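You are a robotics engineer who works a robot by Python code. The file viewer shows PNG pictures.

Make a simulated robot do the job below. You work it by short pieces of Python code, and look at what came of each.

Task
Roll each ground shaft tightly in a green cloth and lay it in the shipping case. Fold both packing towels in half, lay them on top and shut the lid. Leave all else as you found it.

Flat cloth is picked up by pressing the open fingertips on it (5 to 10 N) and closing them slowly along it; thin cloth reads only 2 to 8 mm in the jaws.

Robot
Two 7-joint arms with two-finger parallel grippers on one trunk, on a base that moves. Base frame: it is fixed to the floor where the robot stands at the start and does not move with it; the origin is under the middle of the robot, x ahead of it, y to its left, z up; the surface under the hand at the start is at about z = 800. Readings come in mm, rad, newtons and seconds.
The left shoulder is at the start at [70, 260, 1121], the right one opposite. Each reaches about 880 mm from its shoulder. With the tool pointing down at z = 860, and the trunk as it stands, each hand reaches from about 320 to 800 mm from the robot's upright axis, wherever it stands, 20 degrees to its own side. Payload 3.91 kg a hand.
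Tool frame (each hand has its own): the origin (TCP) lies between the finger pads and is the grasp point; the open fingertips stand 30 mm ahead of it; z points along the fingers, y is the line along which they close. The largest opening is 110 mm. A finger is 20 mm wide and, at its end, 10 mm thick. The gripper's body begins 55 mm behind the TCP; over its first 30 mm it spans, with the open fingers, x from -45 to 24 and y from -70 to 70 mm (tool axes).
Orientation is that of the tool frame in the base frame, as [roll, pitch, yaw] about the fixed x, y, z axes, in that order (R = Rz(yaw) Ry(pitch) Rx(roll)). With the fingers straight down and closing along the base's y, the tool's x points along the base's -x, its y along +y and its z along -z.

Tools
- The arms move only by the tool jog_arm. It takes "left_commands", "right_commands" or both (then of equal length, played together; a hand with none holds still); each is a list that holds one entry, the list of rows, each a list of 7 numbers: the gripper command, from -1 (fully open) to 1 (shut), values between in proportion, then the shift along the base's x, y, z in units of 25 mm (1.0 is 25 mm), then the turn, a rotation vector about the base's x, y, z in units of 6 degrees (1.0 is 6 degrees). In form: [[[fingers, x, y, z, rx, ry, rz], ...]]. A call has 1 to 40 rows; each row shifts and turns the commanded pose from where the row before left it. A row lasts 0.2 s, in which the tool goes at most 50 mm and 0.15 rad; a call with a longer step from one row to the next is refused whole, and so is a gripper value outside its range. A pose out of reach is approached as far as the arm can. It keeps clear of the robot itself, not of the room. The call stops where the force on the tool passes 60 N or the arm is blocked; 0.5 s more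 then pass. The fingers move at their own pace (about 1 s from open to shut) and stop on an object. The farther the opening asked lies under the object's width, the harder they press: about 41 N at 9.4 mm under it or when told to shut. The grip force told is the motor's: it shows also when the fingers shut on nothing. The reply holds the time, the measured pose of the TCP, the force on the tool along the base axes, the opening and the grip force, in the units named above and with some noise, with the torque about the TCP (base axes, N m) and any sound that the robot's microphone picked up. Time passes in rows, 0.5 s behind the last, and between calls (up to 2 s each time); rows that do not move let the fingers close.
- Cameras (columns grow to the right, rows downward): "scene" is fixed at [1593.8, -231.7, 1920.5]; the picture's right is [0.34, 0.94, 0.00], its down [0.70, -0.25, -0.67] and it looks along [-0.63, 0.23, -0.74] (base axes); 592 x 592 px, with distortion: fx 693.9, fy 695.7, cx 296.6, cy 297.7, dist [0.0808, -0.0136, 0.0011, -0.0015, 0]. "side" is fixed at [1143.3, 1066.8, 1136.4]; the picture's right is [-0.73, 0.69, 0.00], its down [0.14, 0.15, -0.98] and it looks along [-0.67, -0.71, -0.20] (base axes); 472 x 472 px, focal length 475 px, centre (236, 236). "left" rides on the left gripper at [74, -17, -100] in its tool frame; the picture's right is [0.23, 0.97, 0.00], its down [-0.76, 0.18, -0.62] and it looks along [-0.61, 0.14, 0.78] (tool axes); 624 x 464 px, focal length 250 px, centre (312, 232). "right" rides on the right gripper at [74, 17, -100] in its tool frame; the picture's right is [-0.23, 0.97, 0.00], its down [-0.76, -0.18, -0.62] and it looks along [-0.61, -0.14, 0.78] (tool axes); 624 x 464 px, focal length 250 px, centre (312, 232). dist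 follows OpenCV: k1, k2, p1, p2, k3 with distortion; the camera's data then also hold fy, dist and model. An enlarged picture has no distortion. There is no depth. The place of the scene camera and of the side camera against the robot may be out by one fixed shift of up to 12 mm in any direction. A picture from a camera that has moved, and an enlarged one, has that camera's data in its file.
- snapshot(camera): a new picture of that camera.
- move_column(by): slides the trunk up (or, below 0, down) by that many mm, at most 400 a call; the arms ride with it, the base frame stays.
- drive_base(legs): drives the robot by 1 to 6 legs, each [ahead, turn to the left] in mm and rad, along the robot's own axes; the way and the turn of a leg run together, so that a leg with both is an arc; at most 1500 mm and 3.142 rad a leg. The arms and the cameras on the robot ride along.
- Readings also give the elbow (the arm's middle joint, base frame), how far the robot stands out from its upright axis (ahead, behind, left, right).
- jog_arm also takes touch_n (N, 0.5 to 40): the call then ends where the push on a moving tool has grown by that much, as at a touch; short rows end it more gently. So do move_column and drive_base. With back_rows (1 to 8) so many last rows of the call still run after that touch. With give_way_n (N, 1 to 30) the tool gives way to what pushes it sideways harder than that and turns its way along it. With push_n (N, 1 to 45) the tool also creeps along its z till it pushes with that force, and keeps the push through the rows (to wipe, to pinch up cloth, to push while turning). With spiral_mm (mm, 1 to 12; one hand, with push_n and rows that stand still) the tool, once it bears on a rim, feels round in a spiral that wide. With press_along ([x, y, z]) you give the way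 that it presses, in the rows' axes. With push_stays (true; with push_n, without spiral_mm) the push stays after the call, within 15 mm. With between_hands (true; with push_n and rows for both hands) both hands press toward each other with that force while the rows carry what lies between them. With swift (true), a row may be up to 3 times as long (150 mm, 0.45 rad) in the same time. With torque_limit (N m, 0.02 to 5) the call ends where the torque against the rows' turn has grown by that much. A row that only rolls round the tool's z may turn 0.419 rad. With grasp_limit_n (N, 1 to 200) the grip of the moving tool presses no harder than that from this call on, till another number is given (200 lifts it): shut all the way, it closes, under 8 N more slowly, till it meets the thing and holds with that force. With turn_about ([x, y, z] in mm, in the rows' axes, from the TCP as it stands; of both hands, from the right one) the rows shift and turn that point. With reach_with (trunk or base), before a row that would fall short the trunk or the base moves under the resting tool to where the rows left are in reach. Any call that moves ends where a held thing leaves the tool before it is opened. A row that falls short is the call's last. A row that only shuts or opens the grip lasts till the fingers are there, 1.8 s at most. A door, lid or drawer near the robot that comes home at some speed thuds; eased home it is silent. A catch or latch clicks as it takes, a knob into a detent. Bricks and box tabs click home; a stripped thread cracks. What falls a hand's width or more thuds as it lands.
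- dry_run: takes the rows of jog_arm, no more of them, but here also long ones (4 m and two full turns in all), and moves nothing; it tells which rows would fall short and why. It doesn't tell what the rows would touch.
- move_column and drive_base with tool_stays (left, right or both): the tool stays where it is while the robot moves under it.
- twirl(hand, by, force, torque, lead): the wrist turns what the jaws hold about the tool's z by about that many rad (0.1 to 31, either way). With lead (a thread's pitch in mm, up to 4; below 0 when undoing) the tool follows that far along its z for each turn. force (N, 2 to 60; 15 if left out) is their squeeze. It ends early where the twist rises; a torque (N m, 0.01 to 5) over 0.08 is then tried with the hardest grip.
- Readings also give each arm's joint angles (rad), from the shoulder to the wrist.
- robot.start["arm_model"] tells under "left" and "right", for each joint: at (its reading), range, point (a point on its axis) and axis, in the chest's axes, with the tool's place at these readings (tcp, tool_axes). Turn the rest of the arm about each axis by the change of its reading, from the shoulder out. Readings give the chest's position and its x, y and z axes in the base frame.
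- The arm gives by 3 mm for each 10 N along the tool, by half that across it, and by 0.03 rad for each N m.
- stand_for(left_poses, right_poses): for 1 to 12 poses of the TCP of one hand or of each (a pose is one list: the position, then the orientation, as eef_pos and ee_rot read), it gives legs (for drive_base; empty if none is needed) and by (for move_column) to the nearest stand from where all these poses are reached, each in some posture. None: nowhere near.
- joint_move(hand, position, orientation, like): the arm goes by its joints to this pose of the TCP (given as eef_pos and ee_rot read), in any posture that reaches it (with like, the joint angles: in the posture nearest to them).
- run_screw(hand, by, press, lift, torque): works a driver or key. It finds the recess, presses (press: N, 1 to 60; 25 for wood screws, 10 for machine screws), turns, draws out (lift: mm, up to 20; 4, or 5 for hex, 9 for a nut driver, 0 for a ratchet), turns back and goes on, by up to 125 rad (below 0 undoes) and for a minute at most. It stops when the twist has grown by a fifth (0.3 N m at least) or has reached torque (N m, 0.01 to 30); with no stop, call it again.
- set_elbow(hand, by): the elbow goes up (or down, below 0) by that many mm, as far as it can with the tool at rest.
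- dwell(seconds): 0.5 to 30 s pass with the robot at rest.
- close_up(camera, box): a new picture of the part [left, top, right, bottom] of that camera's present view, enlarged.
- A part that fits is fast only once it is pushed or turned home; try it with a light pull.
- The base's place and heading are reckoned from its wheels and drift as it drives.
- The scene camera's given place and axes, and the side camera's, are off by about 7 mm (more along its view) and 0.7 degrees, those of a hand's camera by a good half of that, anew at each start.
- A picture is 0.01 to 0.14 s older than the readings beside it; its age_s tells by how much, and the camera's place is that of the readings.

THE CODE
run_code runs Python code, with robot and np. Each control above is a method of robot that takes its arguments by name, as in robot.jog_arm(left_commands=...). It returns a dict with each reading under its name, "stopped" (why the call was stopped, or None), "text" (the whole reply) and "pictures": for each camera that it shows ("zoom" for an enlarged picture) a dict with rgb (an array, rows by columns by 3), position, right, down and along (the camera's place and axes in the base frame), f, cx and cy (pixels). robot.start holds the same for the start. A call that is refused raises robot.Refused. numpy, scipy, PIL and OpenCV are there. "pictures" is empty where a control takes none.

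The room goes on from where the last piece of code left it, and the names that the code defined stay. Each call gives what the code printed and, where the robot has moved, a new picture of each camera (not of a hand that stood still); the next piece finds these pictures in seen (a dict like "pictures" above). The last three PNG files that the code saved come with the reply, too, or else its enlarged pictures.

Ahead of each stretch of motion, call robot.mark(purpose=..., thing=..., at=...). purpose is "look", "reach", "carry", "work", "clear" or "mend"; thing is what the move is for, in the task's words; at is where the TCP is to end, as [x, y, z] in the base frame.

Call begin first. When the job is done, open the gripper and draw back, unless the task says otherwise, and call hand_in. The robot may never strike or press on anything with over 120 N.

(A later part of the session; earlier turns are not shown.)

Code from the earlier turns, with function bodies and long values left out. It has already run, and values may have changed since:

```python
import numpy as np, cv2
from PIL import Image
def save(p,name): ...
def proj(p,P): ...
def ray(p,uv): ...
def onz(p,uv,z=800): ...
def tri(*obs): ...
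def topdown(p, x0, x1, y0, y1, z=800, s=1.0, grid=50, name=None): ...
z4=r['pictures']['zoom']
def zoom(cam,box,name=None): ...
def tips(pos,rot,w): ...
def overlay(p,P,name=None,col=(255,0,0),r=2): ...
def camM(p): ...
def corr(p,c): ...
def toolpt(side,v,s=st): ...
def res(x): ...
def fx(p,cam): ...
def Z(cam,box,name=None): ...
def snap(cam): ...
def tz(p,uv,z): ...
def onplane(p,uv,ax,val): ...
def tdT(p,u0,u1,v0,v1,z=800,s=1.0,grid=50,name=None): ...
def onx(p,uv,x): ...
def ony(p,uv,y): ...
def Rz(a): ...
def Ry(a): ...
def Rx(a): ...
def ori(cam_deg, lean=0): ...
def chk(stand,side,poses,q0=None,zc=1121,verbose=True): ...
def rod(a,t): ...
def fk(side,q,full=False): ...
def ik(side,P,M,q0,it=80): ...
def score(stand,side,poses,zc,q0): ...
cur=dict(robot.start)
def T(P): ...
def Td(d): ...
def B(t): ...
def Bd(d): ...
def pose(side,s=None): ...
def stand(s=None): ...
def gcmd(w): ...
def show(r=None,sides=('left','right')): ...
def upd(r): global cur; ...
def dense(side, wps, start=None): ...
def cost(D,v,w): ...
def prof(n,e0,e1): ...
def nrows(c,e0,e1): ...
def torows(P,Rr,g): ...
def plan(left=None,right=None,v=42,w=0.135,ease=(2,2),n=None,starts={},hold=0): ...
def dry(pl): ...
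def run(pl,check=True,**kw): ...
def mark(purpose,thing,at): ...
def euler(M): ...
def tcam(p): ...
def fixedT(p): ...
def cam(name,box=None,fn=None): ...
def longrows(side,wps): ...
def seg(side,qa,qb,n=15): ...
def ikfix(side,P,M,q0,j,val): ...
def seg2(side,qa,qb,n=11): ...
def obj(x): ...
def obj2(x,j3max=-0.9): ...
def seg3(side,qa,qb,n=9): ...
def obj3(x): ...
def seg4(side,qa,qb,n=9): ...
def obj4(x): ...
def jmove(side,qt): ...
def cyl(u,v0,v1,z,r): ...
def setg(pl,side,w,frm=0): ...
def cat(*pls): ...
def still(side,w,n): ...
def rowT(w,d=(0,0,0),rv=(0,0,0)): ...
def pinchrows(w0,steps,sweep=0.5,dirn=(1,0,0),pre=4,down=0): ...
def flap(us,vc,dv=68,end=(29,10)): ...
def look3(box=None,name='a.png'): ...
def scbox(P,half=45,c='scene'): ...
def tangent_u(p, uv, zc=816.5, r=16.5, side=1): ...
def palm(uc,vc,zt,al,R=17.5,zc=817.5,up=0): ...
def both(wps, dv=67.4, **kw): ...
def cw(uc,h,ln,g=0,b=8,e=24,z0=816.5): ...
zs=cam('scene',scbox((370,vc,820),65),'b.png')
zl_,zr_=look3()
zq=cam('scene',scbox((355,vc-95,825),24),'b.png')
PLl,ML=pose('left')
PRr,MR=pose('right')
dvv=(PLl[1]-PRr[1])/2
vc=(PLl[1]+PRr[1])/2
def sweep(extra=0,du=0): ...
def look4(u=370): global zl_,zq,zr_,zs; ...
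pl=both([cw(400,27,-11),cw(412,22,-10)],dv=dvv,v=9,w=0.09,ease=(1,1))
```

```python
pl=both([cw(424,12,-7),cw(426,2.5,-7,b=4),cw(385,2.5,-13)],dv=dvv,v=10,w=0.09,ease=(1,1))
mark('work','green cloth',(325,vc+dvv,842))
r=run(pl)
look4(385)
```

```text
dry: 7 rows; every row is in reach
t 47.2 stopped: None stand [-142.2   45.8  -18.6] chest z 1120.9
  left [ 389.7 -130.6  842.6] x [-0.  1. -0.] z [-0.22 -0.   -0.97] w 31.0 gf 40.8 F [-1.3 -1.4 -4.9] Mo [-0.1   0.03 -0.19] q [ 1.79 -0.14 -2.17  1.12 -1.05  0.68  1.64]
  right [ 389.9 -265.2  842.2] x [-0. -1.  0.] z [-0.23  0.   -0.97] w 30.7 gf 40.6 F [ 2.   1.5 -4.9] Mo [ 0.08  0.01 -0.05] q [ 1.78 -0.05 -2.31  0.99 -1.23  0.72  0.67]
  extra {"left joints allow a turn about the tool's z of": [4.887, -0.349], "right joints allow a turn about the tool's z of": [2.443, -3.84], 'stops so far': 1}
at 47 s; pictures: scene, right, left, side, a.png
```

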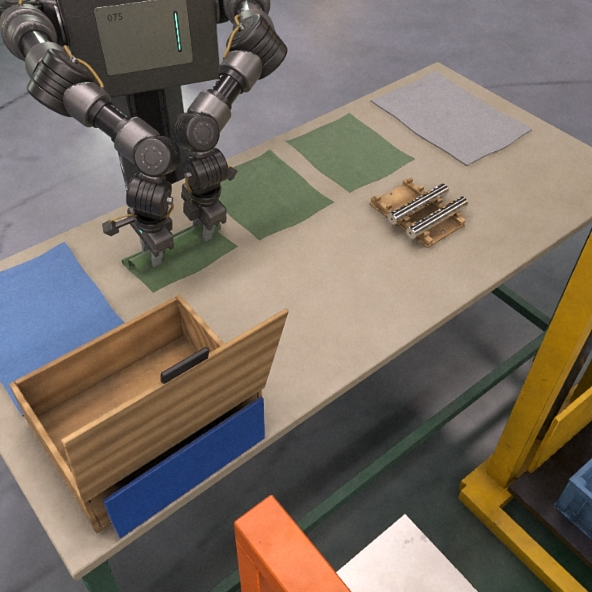

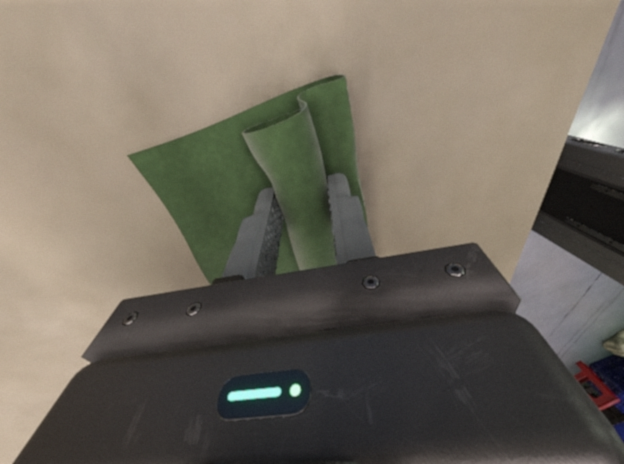

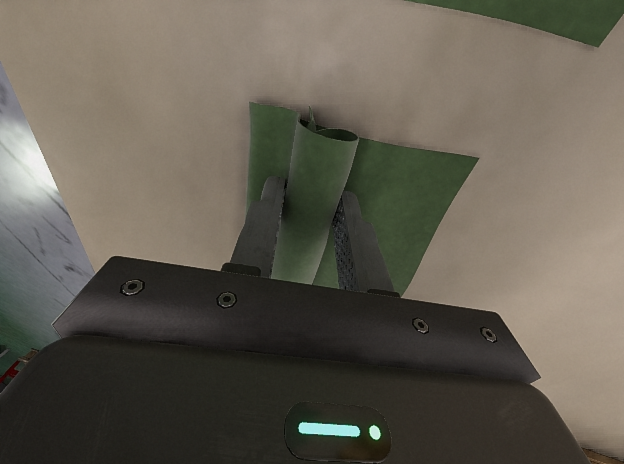

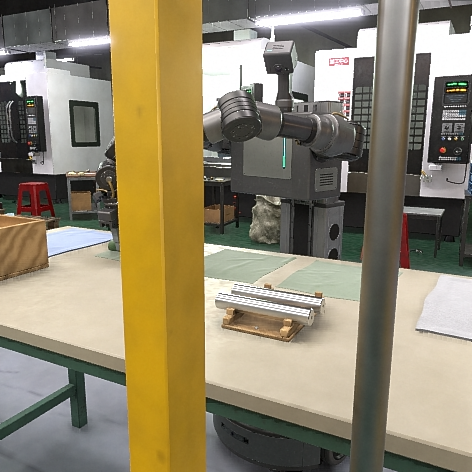

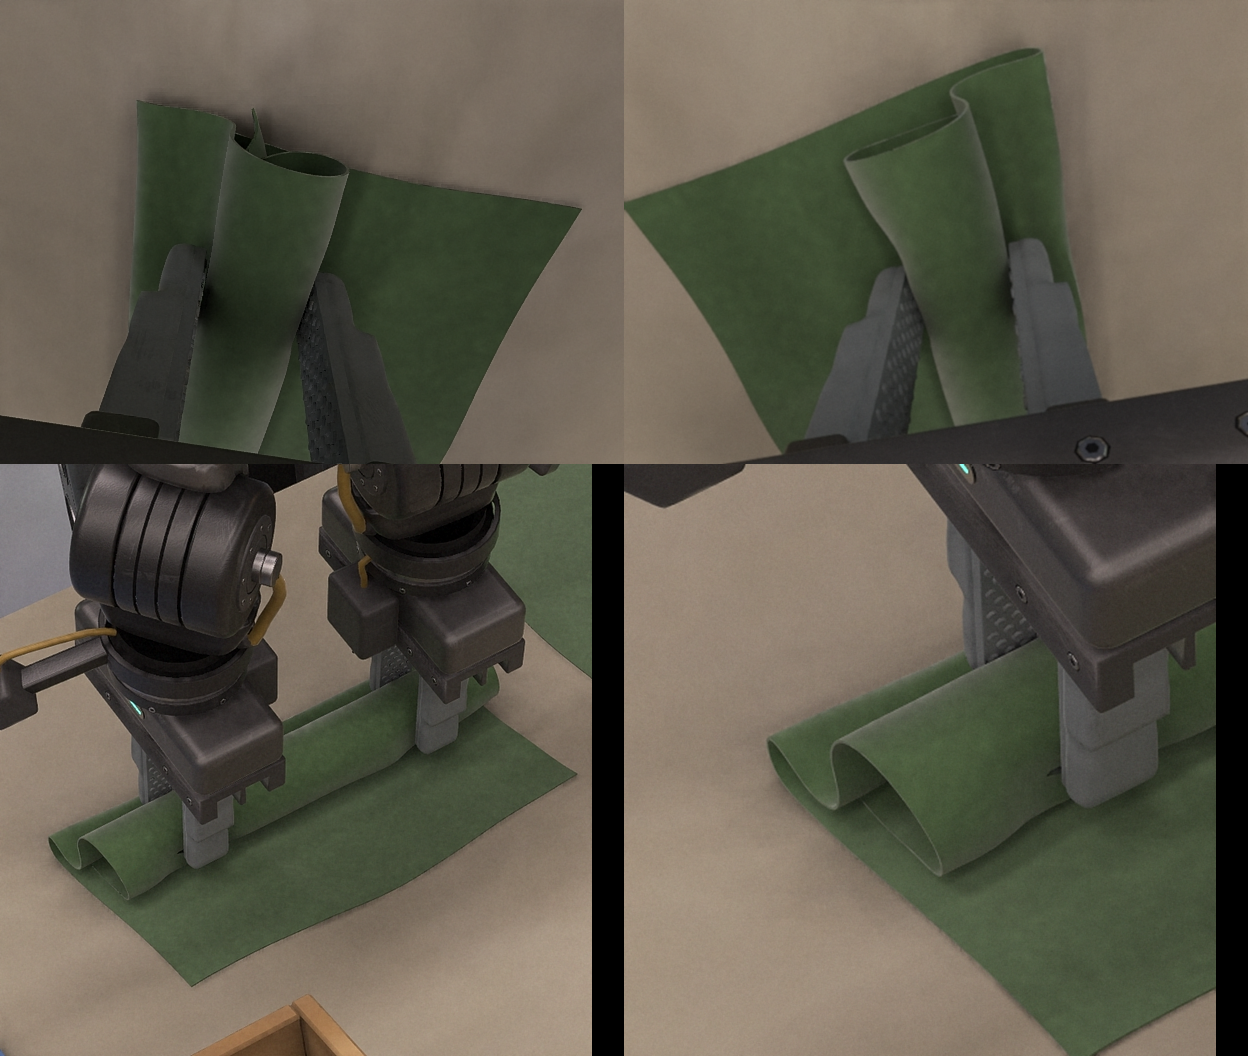

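```python
def greenmask(im):
    im=im.astype(int); return (im[...,1]-im[...,0]>8)&(im[...,1]-im[...,2]>8)
def faredge(p,vs,u0=380,u1=560):
    out=[]
    for v in vs:
        uu=np.arange(u0,u1,0.5);P=np.stack([uu,np.full(len(uu),v),np.full(len(uu),801)],1)
        uv=proj(p,P).round().astype(int);ok=(uv[:,0]>=0)&(uv[:,0]<p['rgb'].shape[1])&(uv[:,1]>=0)&(uv[:,1]<p['rgb'].shape[0])
        m=np.zeros(len(uu),bool);m[ok]=greenmask(p['rgb'])[uv[ok,1],uv[ok,0]]
        out.append(uu[m].max() if m.any() else np.nan)
    return np.array(out)
vs=vc+np.array([-100,-50,0,50,100])
print('now',faredge(zs,vs),'start',faredge(fixedT(fx(z4,'scene')),vs))
print(onz(zl_,(581,209),801).round(),onz(zl_,(138,101),806).round(),onz(zr_,(1042-624,50),806).round())
```

```text
now [466.  467.5 472.  466.5 462. ] start [474.5 478.  484.5 481.  477.5]
[461. -85. 801.] [339. -91. 806.] [ 344. -319.  806.]
at 47 s; pictures: none, as the robot has not moved
```

```python
pl=both([cw(360,4,-16),cw(312,3.5,-19)],dv=dvv,v=11,w=0.09,ease=(1,2))
r=run(pl)
look4(345); print(faredge(zs,vs))
```

```text
dry: 8 rows; every row is in reach
t 49.3 stopped: None stand [-142.2   45.8  -18.6] chest z 1121.3
  left [ 320.4 -131.6  843. ] x [-0.  1.  0.] z [-0.33 -0.   -0.94] w 31.0 gf 40.9 F [-1.6 -2.2 -4.2] Mo [-0.06  0.02 -0.12] q [ 1.76 -0.08 -2.03  1.32 -1.08  0.62  1.78]
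  right [ 320.  -266.3  842.4] x [-0. -1.  0.] z [-0.32  0.   -0.95] w 30.7 gf 41.1 F [ 2.   1.5 -5.5] Mo [ 0.09 -0.06 -0.16] q [ 1.82  0.1  -2.21  1.33 -1.25  0.63  0.82]
  extra {"left joints allow a turn about the tool's z of": [5.236, -1.396], "right joints allow a turn about the tool's z of": [2.269, -4.014], 'stops so far': 1}
[428.  431.  436.  432.  427.5]
at 49 s; pictures: scene, right, left, side, a.png
```

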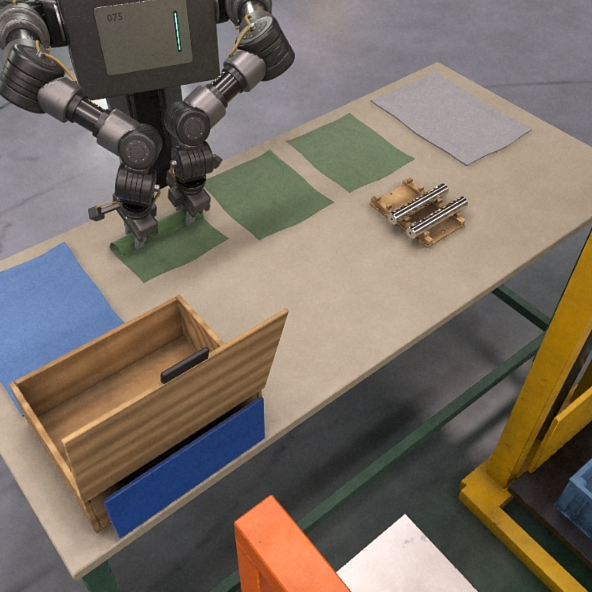

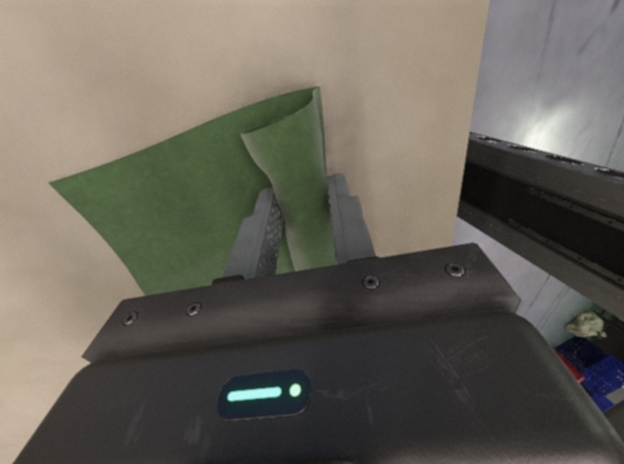

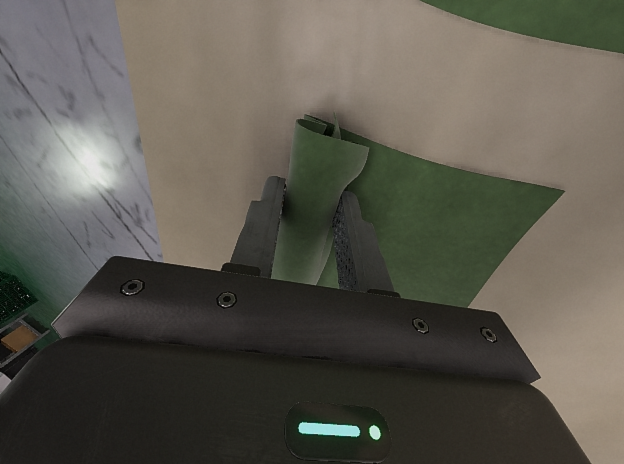

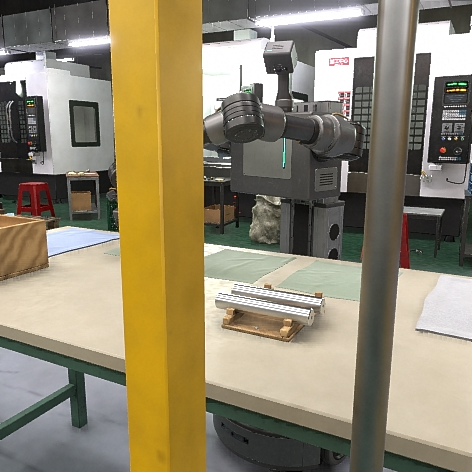

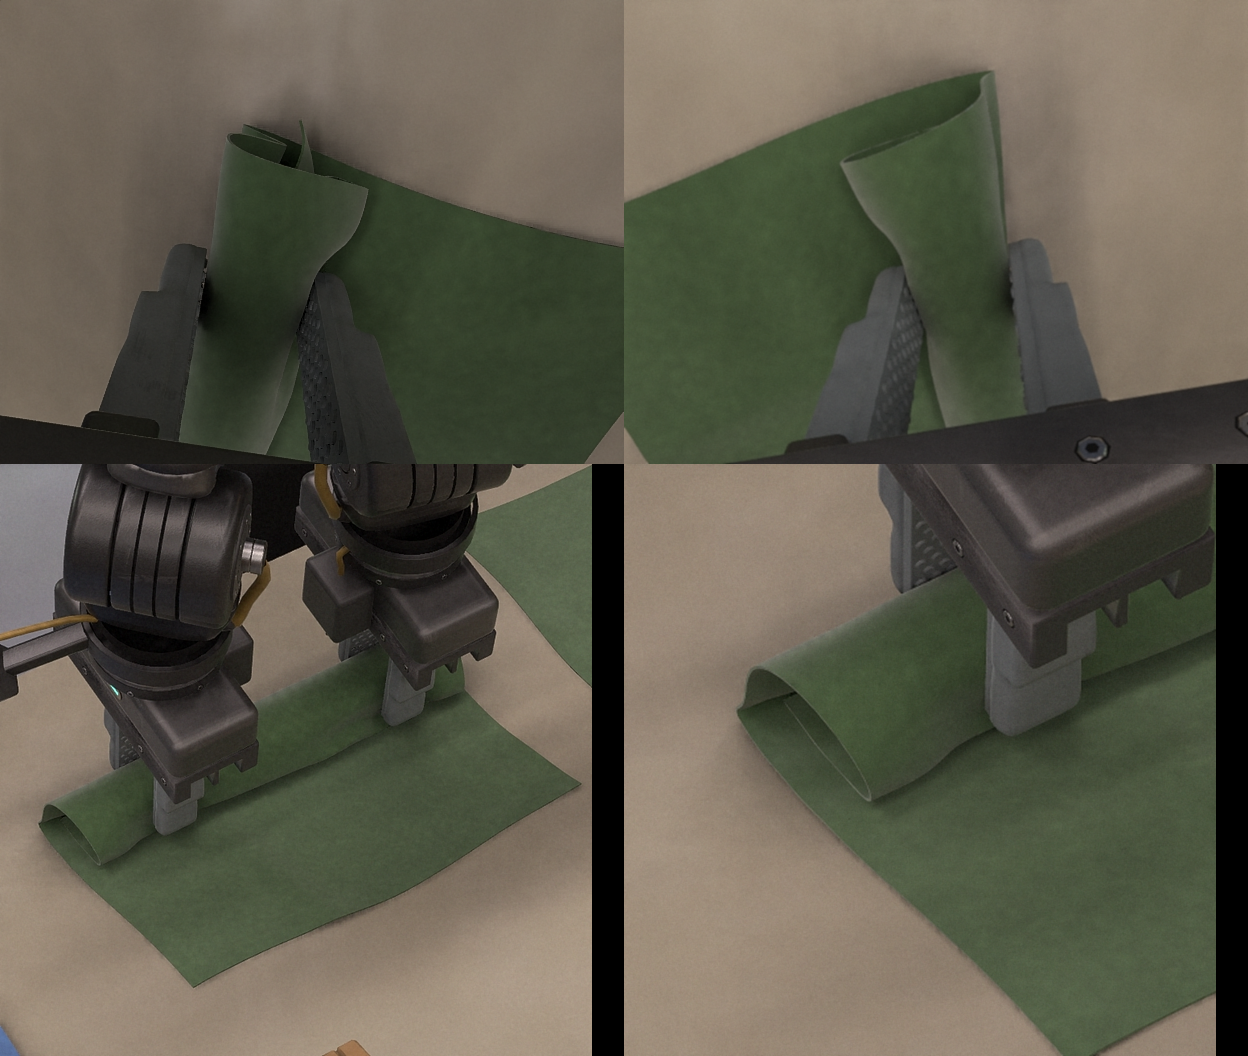

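```python
pl=both([cw(313,-1.5,-19)],dv=dvv,n=4,ease=(0,0))
r=run(pl,check=False,touch_n=5)
look4(335)
```

```text
t 51.1 stopped: stopped in row 4 (right hand): the force on the tool changed by as much as was asked; the commanded pose now lies on the row's line, as far along as the tool got stand [-142.2   45.8  -18.6] chest z 1121.2
  left [ 320.4 -131.   840.5] x [-0.  1.  0.] z [-0.33  0.   -0.94] w 31.0 gf 40.9 F [-0.5 -0.6 -3.4] Mo [-0.06  0.03 -0.06] q [ 1.75 -0.08 -2.03  1.32 -1.08  0.62  1.78]
  right [ 320.7 -265.7  840.3] x [ 0. -1.  0.] z [-0.32 -0.   -0.95] w 30.7 gf 40.5 F [ 0.9  0.5 -4.6] Mo [ 0.03 -0.01 -0.07] q [ 1.81  0.09 -2.21  1.32 -1.25  0.63  0.82]
  extra {"left joints allow a turn about the tool's z of": [5.236, -1.396], "right joints allow a turn about the tool's z of": [2.269, -4.014], 'stops so far': 1, 'stopped in row 4 (right hand)': "the force on the tool changed by as much as was asked; the commanded pose now lies on the row's line, as far along as the tool got"}
at 51 s; pictures: scene, side, a.png
```

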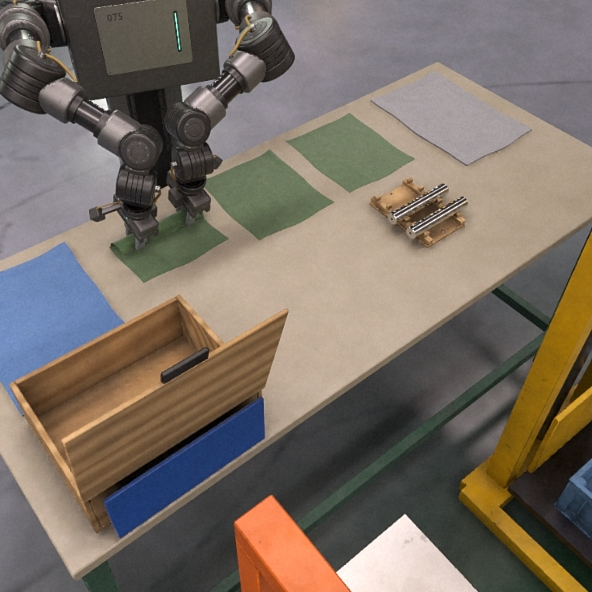

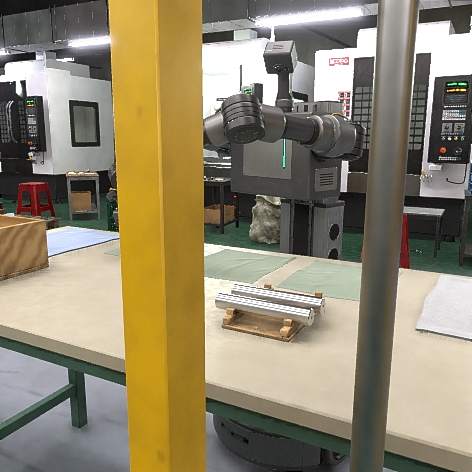

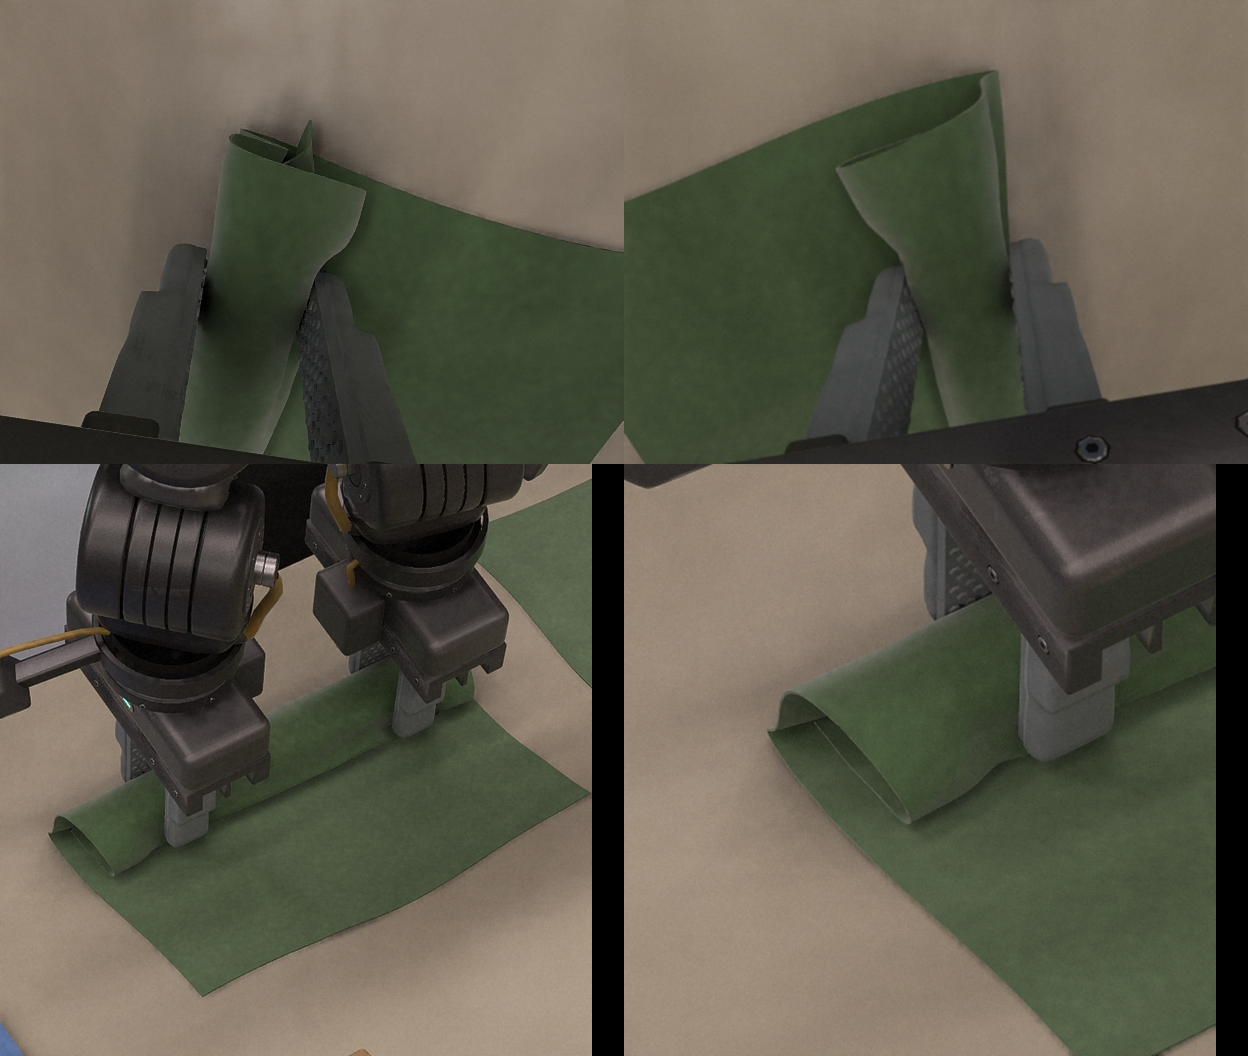

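```python
rel=[rowT(35),rowT(40,(0.3,0,0.8)),rowT(42,(0.6,0,1.6))]
mark('clear','green cloth',(335,vc-dvv,885))
a=plan(left=[((333,vc+dvv,880),ori(90,-15),42,15),((350,-15,895),ori(90),42)],v=30,ease=(2,3))
n=len(a['left_commands'][0])
b=plan(right=[((333,vc-dvv,880),ori(-90,-15),42,15),((335,vc-dvv,915),ori(-80,5),50)],n=n,ease=(2,1))
pl=cat({'left_commands':[rel],'right_commands':[rel]},{**a,**b})
r=run(pl)
look4(335)
for al,ucx in [(14,313),(25,313),(35,313),(14,360),(20,350)]:
    P1,M1=palm(ucx,vc,25,al,up=14)
    print(al,ucx);dry(plan(right=[((340,vc-45,915),ori(-45,35),80,40),(P1,M1,110)],ease=(2,3)))
```

```text
dry: 11 rows; every row is in reach
t 54.7 stopped: None stand [-142.2   45.8  -18.6] chest z 1122.3
  left [350.6 -13.7 896.5] x [-0.  1. -0.] z [ 0.  0. -1.] w 42.0 gf 0.1 F [ 0.3 -0.3  0.2] Mo [ 0.04  0.03 -0.02] q [ 1.94  0.22 -1.99  1.87 -1.14  0.25  1.96]
  right [ 334.6 -264.7  917.2] x [ 0.17 -0.99  0.02] z [ 0.09 -0.   -1.  ] w 49.0 gf 0.1 F [ 0.1  0.2 -0.2] Mo [-0.02  0.01  0.  ] q [ 1.98  0.31 -2.04  1.74 -1.13  0.25  0.92]
  extra {"left joints allow a turn about the tool's z of": [5.061, -1.047], "right joints allow a turn about the tool's z of": [2.094, -4.014], 'stops so far': 1}
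14 313
dry: 16 rows; right hand would fall short: row 12, 13, 14, 15 (row 12: joint 3, 5 at its end (1 is at the shoulder); short by 4.0 mm and 0.052 rad; another posture of the arm reaches the last pose; with reach_with the robot looks for a place from which the rows are in reach)
25 313
dry: 16 rows; right hand would fall short: row 14, 15 (row 14: joint 3, 5 at its end (1 is at the shoulder); short by 5.0 mm and 0.052 rad; another posture of the arm reaches the last pose; with reach_with the robot looks for a place from which the rows are in reach)
35 313
dry: 15 rows; every row is in reach
14 360
dry: 16 rows; right hand would fall short: row 13, 14, 15 (row 13: joint 3, 5 at its end (1 is at the shoulder); short by 3.0 mm and 0.052 rad; another posture of the arm reaches the last pose; with reach_with the robot looks for a place from which the rows are in reach)
20 350
dry: 16 rows; right hand would fall short: row 15 (row 15: joint 3, 5 at its end (1 is at the shoulder); short by 4.0 mm and 0.052 rad; another posture of the arm reaches the last pose; with reach_with the robot looks for a place from which the rows are in reach)
at 55 s; pictures: scene, right, left, side, a.png
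```

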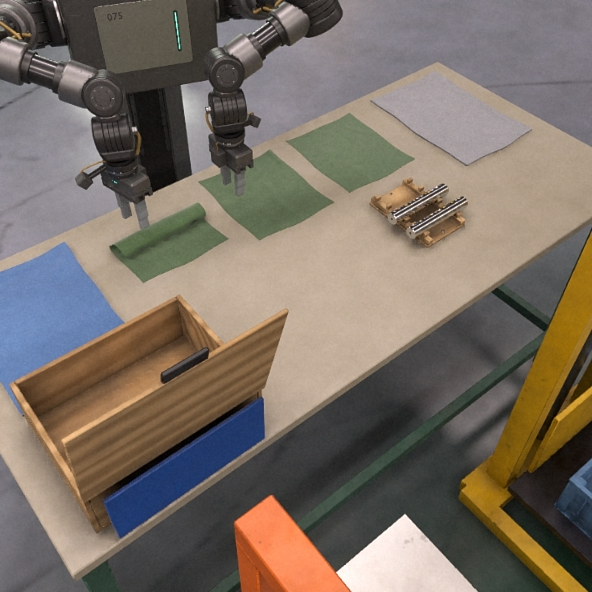

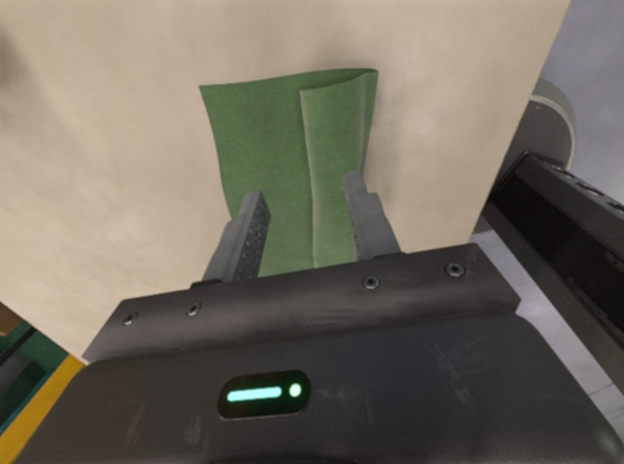

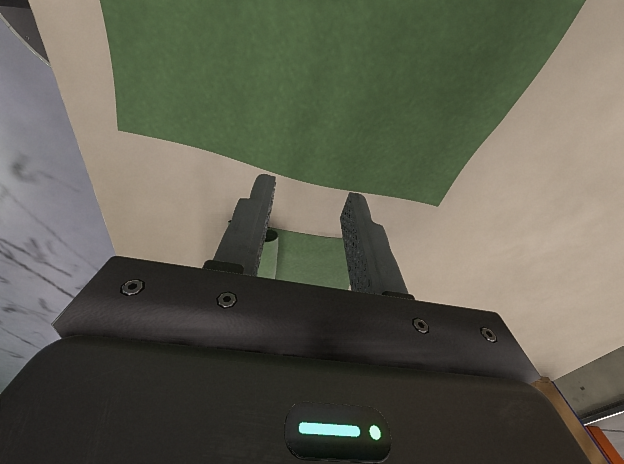

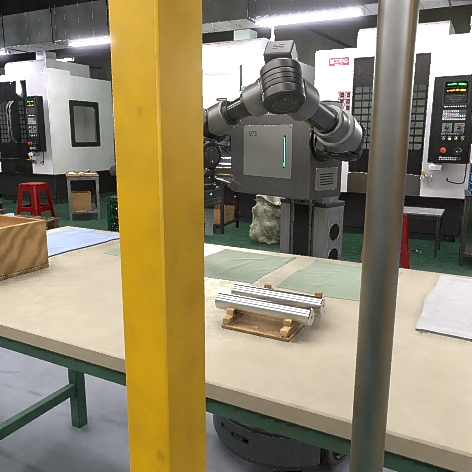

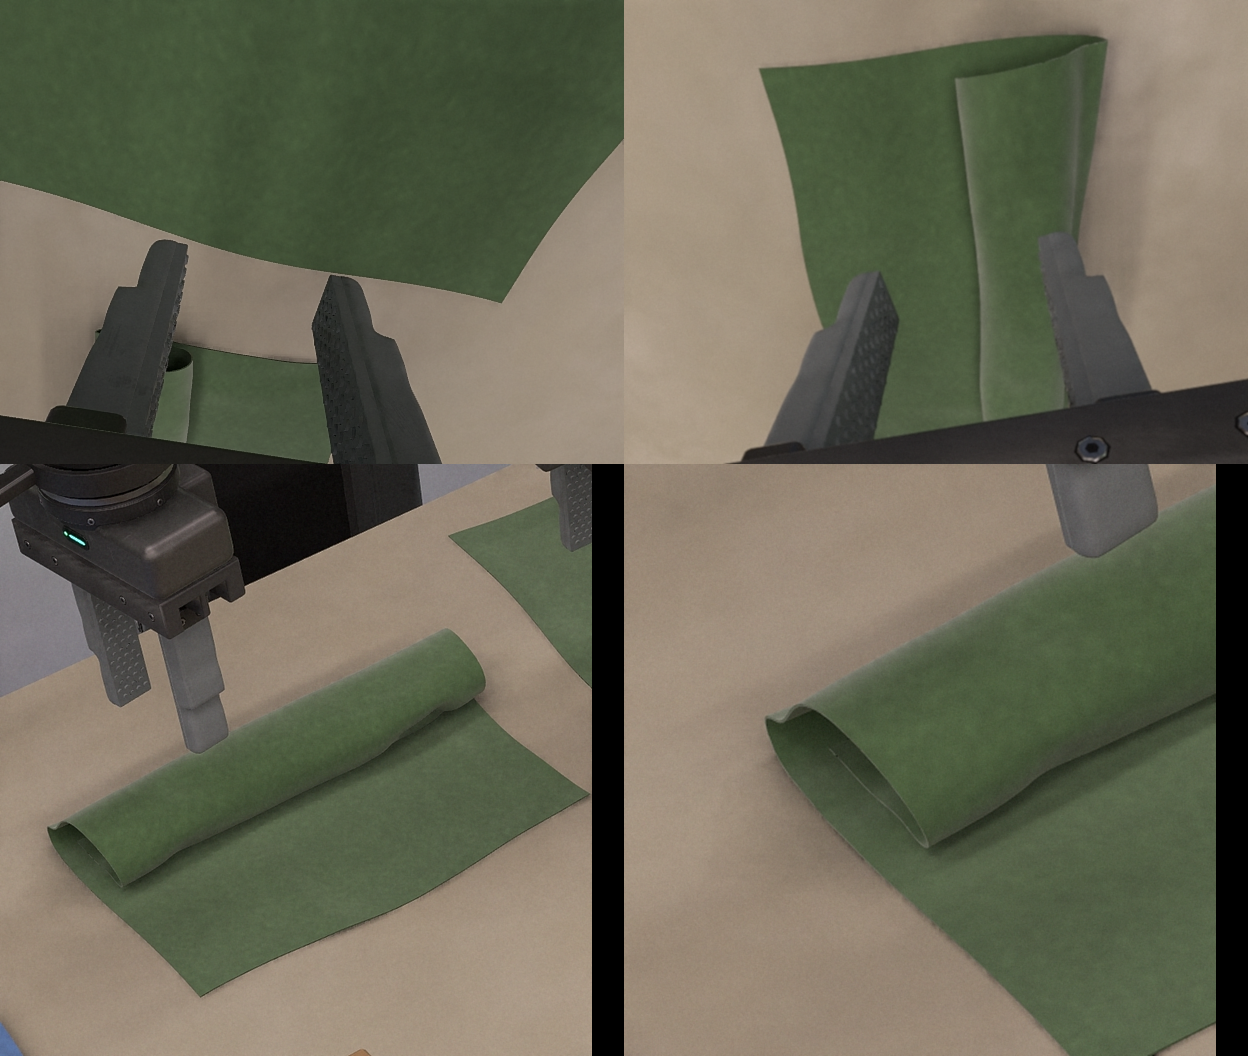

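```python
def solve(side,P,M,q0=None,j=None,val=None):
    u,v,ps=stand();Rb=Rz(ps);O=np.array([u,v,cur['chest position'][2]])
    q0=np.array(cur[side+'_joint angles'] if q0 is None else q0,float)
    if j is None: return ik(side,Rb.T@(np.array(P,float)-O),Rb.T@M,q0)
    return ikfix(side,Rb.T@(np.array(P,float)-O),Rb.T@M,q0,j,val)
def trace(side,qb,n=9):
    u,v,ps=stand();Rb=Rz(ps);O=np.array([u,v,cur['chest position'][2]]);qa=np.array(cur[side+'_joint angles'])
    for s in np.linspace(0,1,n):
        p,m,ax,pt=fk(side,qa+(qb-qa)*s,True);P=Rb@p+O;M=Rb@m
        cs=np.array([[x,y,z] for x,y,z in[(10,65,30),(-10,65,30),(10,-65,30),(-10,-65,30),(-45,21,-55),(-45,-21,-55),(-24,70,-55),(-24,-70,-55),(24,70,-55),(24,-70,-55),(95,17,-100),(95,-17,-100)]])@M.T+P
        print('   ',P.round(),M[:,2].round(2),'lowest',cs[cs[:,2].argmin()].round(),'elbow',(Rb@pt[3]+O).round())
P1,M1=palm(313,vc,25,18,up=30)
for j1 in (1.5,1.4,1.3,1.2,1.1):
    qq,e,er=solve('right',P1,M1,[1.3,0.3,-2,2.2,-0.6,-1.6,-0.5],0,j1); print(qq.round(2),round(e,1),round(er,2))
qq,e,er=solve('right',P1,M1,[1.3,0.3,-2,2.2,-0.6,-1.6,-0.5],0,1.4); trace('right',qq)
for via in [((380,vc-120,915),ori(-60,50)),((400,vc-100,900),ori(-30,60)),((330,vc-150,915),ori(-20,50)),((340,vc-60,900),ori(-90,65))]:
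    dry(plan(right=[(via[0],via[1],80,40),(P1,M1,110)],ease=(2,3)))
```

```text
[ 1.5   0.38 -2.02  2.34 -0.9  -1.63 -0.36] 0.0 0.0
[ 1.4   0.42 -1.87  2.34 -1.03 -1.63 -0.37] 0.0 0.0
[ 1.3   0.44 -1.73  2.34 -1.16 -1.63 -0.38] 0.0 0.0
[ 1.2   0.45 -1.59  2.35 -1.29 -1.62 -0.39] 0.0 0.0
[ 1.1   0.45 -1.45  2.35 -1.41 -1.62 -0.4 ] 0.0 0.0
    [ 332. -266.  917.] [ 0.09 -0.   -1.  ] lowest [ 269. -268.  881.] elbow [ 139. -417. 1255.]
    [ 338. -264.  887.] [ 0.21 -0.04 -0.98] lowest [ 282. -281.  845.] elbow [ 144. -424. 1230.]
    [ 342. -258.  865.] [ 0.34 -0.06 -0.94] lowest [ 297. -289.  818.] elbow [ 148. -431. 1205.]
    [ 344. -248.  850.] [ 0.48 -0.06 -0.88] lowest [ 312. -291.  801.] elbow [ 150. -436. 1179.]
    [ 343. -236.  843.] [ 0.6  -0.05 -0.8 ] lowest [ 325. -287.  795.] elbow [ 150. -441. 1154.]
    [ 338. -223.  843.] [ 0.72 -0.03 -0.7 ] lowest [ 335. -280.  799.] elbow [ 148. -446. 1128.]
    [ 329. -211.  850.] [ 0.81 -0.01 -0.58] lowest [ 338. -272.  812.] elbow [ 145. -450. 1102.]
    [ 315. -203.  863.] [ 0.89  0.01 -0.45] lowest [ 335. -266.  834.] elbow [ 140. -453. 1077.]
    [ 298. -198.  881.] [ 0.95 -0.   -0.31] lowest [ 232. -177.  856.] elbow [ 133. -456. 1053.]
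dry: 17 rows; every row is in reach
dry: 16 rows; right hand would fall short: row 14, 15, 16 (row 14: joint 7 at its end (1 is at the shoulder); short by 9.0 mm and 0.035 rad; another posture of the arm reaches the last pose; with reach_with the robot looks for a place from which the rows are in reach)
dry: 16 rows; right hand would fall short: row 14, 15, 16 (row 14: the arm can't take that pose from this posture; short by 28.0 mm and 0.087 rad; another posture of the arm reaches the last pose; with reach_with the robot looks for a place from which the rows are in reach)
dry: 22 rows; right hand would fall short: row 18, 19, 20, 22 (row 18: joint 5, 7 at its end (1 is at the shoulder); short by 7.0 mm and 0.122 rad; another posture of the arm reaches the last pose; with reach_with the robot looks for a place from which the rows are in reach)
at 55 s; pictures: scene, side
```

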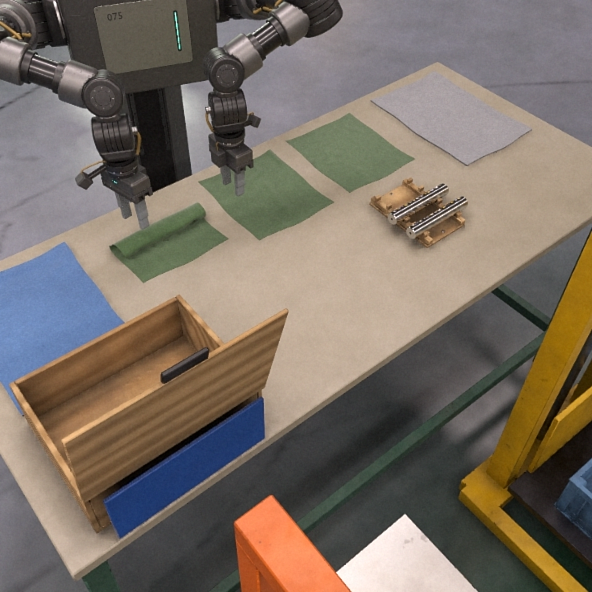

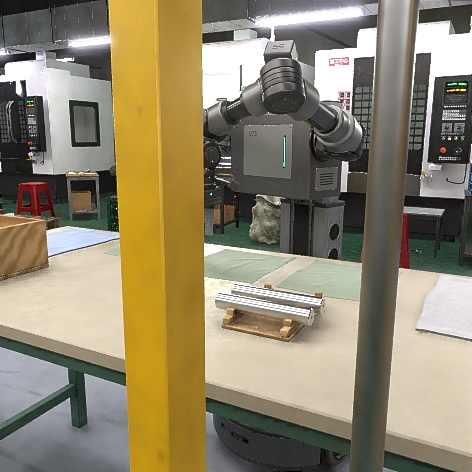

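```python
def handpts(w,side):
    s=1 if side=='right' else -1
    f=[(x,sg*(w/2+t),z) for x in(-10,10) for sg in(-1,1) for t,z in((0,30),(10,30),(15,5),(15,-55))]
    b=[(-45,y,z) for y in(-21,21) for z in(-55,-100)]+[(x,y,z) for x in(-24,24) for y in(-63,63) for z in(-55,-105)]+[(x,s*17+y,z) for x in(62,95) for y in(-15,15) for z in(-88,-120)]
    wr=[(48*np.cos(a),48*np.sin(a),z) for a in np.arange(0,6.28,.785) for z in(-125,-190,-230)]
    return np.array(f+b+wr,float)
def sweeppts(side,wps,start=None,step=8):
    P,Rr,g=dense(side,wps,start); return np.vstack([handpts(g[i],side)@Rr[i].as_matrix().T+P[i] for i in range(0,len(P),step)])
def stroke(uc,vc,z0=25,z1=-28,a0=18,a1=22,R=16.7,zc=817.3,n=6):
    w=[]
    for s in np.linspace(0,1,n+1)[1:]:
        zt=z0+(z1-z0)*s;al=a0+(a1-a0)*s
        u=uc+(z0-zt)+R*np.radians(al-a0)
        P,M=palm(u,vc,zt,al,R,zc);w.append((P,M,110,0))
    return w,u
uc=313.5
P1,M1=palm(uc,vc,25,18,R=16.7,zc=817.3,up=9)
wp=[((380,vc-120,915),ori(-60,50),80,40),(P1+[0,0,20],M1,110,12),(P1,M1,110)]
pts=sweeppts('right',wp); print(pts[pts[:,2].argmin()].round(), 'max u',pts[:,0].max())
m=(abs(pts[:,0]-uc)<20)&(abs(pts[:,1]-vc)<115); print(pts[m][:,2].min())
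pl=plan(right=wp,ease=(2,3))
sw,ue=stroke(uc,vc); 
pl2=plan(right=sw,v=12,starts={'right':(P1,M1)})
ok=dry(cat(pl,pl2)); print(ue)
if ok:
    mark('reach','rolled shaft',P1); r=run(pl,check=False); look4(335)
```

```text
[ 232. -177.  834.] max u 423.1941881938139
840.6375588502543
dry: 29 rows; right hand would fall short: row 25, 26, 27, 28 (row 25: joint 3 at its end (1 is at the shoulder); short by 9.0 mm and 0.0 rad; another posture of the arm reaches the last pose; with reach_with the robot looks for a place from which the rows are in reach)
367.6658799403322
at 55 s; pictures: scene, side
```

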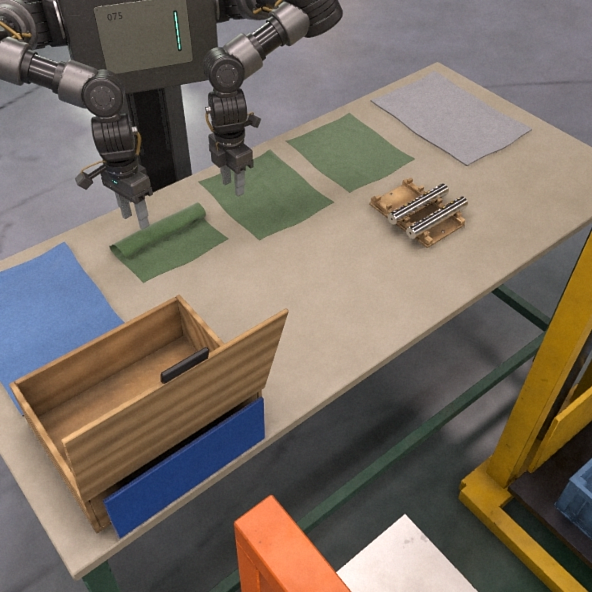

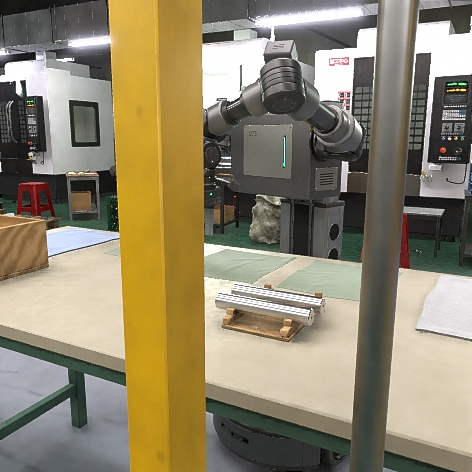

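```python
P1,M1=palm(uc,vc,25,18,R=16.7,zc=817.3,up=14)
wp=[((380,vc-120,915),ori(-60,50),80,40),(P1+[0,0,18],M1,110,12),(P1,M1,110)]
mark('reach','rolled shaft',P1); r=run(plan(right=wp,ease=(2,3)))
print(T(r['right_elbow']))
r=upd(robot.set_elbow(hand='right',by=float(1045-r['right_elbow'][2]))); show(r,['right']); print(T(r['right_elbow']))
P0,M0=palm(uc,vc,25,18,R=16.7,zc=817.3)
sw,ue=stroke(uc,vc); sw2,ue2=stroke(ue,vc)
dry(plan(right=[(P0,M0,110)]+sw+[(palm(ue,vc,25,18,up=8)[0],M0,110)]+sw2,v=12))
look4(335)
```

```text
dry: 18 rows; right hand would fall short: row 14, 15, 16 (row 14: the arm can't take that pose from this posture; short by 15.0 mm and 0.105 rad; another posture of the arm reaches the last pose; with reach_with the robot looks for a place from which the rows are in reach)
Traceback (most recent call last):
  File "code45", line 4, in <module>
    mark('reach','rolled shaft',P1); r=run(plan(right=wp,ease=(2,3)))
                                       ~~~^^^^^^^^^^^^^^^^^^^^^^^^^^^
  File "code15", line 81, in run
    if check and not dry(pl): raise RuntimeError('dry run failed')
                              ^^^^^^^^^^^^^^^^^^^^^^^^^^^^^^^^^^^^
RuntimeError: dry run failed
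at 55 s; pictures: scene, side
```

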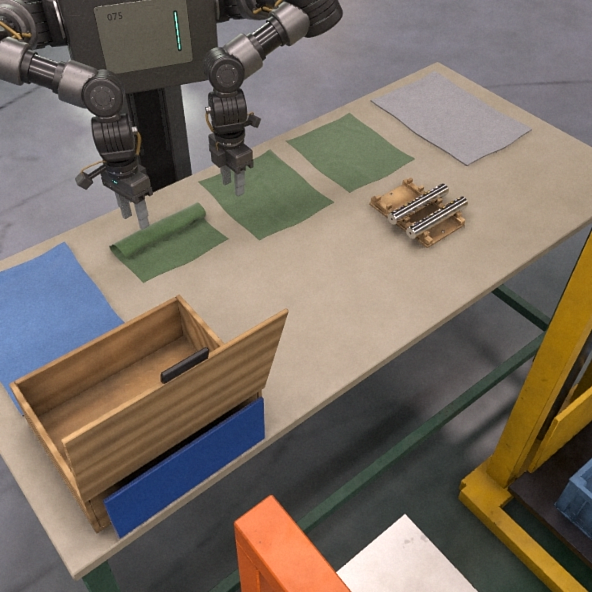

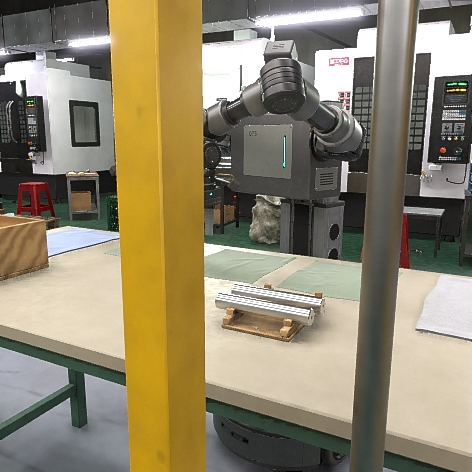

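```python
wp=[((305,vc,915),ori(0,48),110)]
pts=sweeppts('right',wp); print(pts[pts[:,2].argmin()].round())
mark('reach','rolled shaft',P1); r=run(plan(right=wp,ease=(2,2)))
P1,M1=palm(uc,vc,25,18,R=16.7,zc=817.3,up=18)
qq,e,er=solve('right',P1,M1,[1.3,0.3,-2,2.2,-0.6,-1.6,-0.5],0,1.4); print(qq.round(2),e,er); trace('right',qq)
```

```text
[ 296. -267.  876.]
dry: 14 rows; every row is in reach
t 58.0 stopped: None stand [-142.2   45.8  -18.6] chest z 1121.4
  right [ 305.3 -198.3  914.5] x [0.67 0.01 0.74] z [ 0.74 -0.   -0.67] w 108.0 gf 0.1 F [-0.   0.5  0.1] Mo [-0.04  0.01 -0.05] q [ 1.99  0.17 -2.17  2.35 -1.08 -0.86  0.22]
  extra {"right joints allow a turn about the tool's z of": [2.793, -3.142], 'stops so far': 1}
[ 1.4   0.39 -1.91  2.32 -1.1  -1.65 -0.26] 0.0002166326974276151 9.156142550194503e-07
    [ 302. -199.  914.] [ 0.74 -0.   -0.67] lowest [ 318. -134.  886.] elbow [ 161. -372. 1260.]
    [ 305. -190.  906.] [ 0.77  0.04 -0.63] lowest [ 325. -254.  879.] elbow [ 166. -384. 1234.]
    [ 307. -184.  900.] [ 0.8   0.07 -0.59] lowest [ 330. -246.  872.] elbow [ 168. -395. 1208.]
    [ 308. -180.  894.] [ 0.83  0.09 -0.54] lowest [ 333. -242.  866.] elbow [ 169. -405. 1181.]
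    [ 308. -178.  888.] [ 0.86  0.1  -0.5 ] lowest [ 335. -240.  861.] elbow [ 167. -415. 1154.]
    [ 308. -179.  883.] [ 0.89  0.09 -0.45] lowest [ 335. -241.  858.] elbow [ 163. -424. 1127.]
    [ 306. -183.  878.] [ 0.91  0.07 -0.4 ] lowest [ 333. -246.  855.] elbow [ 157. -432. 1101.]
    [ 303. -190.  873.] [ 0.93  0.04 -0.35] lowest [ 236. -212.  850.] elbow [ 150. -439. 1075.]
    [ 298. -198.  868.] [ 0.95 -0.   -0.31] lowest [ 232. -177.  843.] elbow [ 140. -446. 1050.]
at 58 s; pictures: scene, right, side
```

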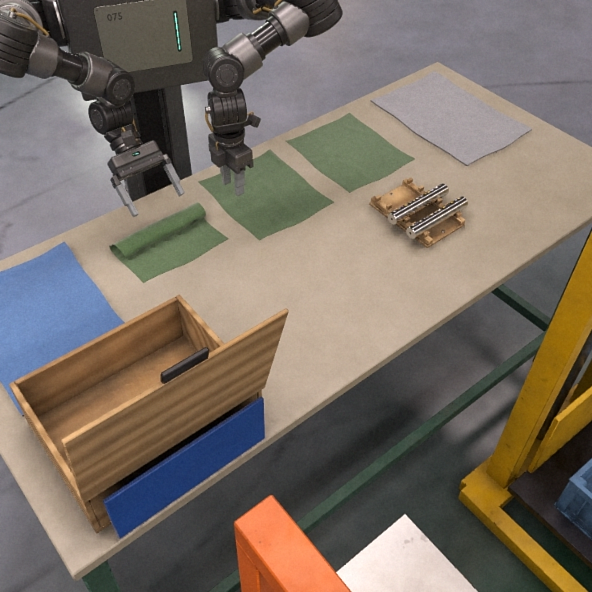

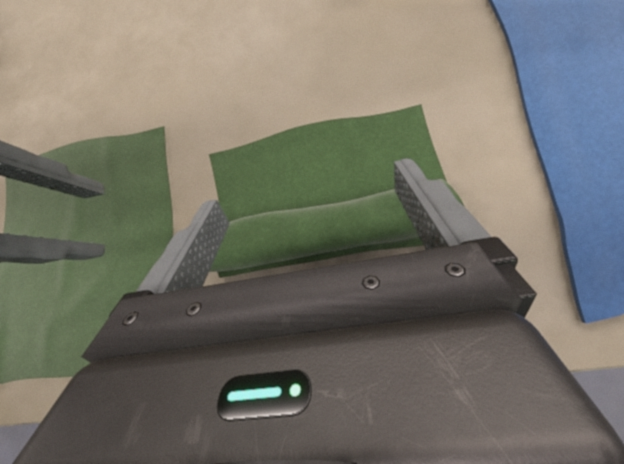

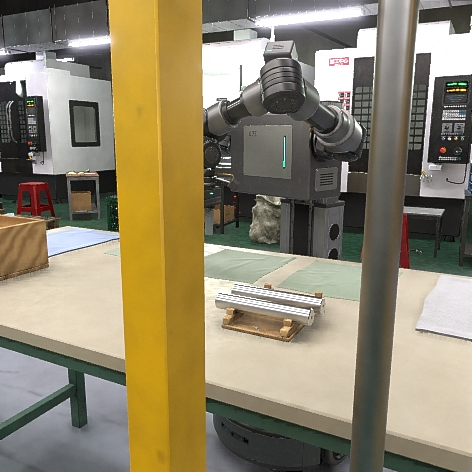

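```python
def jto(side,P,M,like):
    r=upd(robot.joint_move(hand=side,position=[float(x) for x in B(P)],orientation=euler(M),like=[float(x) for x in like])); show(r,[side]); return r
r=jto('right',P1,M1,qq)
P0,M0=palm(uc,vc,25,18,R=16.7,zc=817.3)
sw,ue=stroke(uc,vc); sw2,ue2=stroke(ue,vc)
dry(plan(right=[(P0,M0,110)]+sw+[(palm(ue,vc,25,18,up=8)[0],M0,110)]+sw2,v=12))
p=cam('right'); topdown(p,250,480,vc-160,vc+160,z=817,s=3,grid=10,name='b.png')
look4(335)
```

```text
t 60.0 stopped: None stand [-142.2   45.8  -18.6] chest z 1121.7
  right [ 298.2 -197.6  868.7] x [0.31 0.   0.95] z [ 0.95 -0.   -0.31] w 108.0 gf 0.0 F [-0.2  0.9 -0.2] Mo [-0.04 -0.03 -0.12] q [ 1.37  0.4  -1.87  2.33 -1.12 -1.66 -0.29]
  extra {'stops so far': 1}
dry: 27 rows; right hand would fall short: row 8, 9, 10, 11, 22, 23, 24, 25, 26 (row 8: joint 3 at its end (1 is at the shoulder); short by 4.0 mm and 0.0 rad; another posture of the arm reaches the last pose; with reach_with the robot looks for a place from which the rows are in reach)
at 60 s; pictures: scene, right, side, b.png, a.png
```

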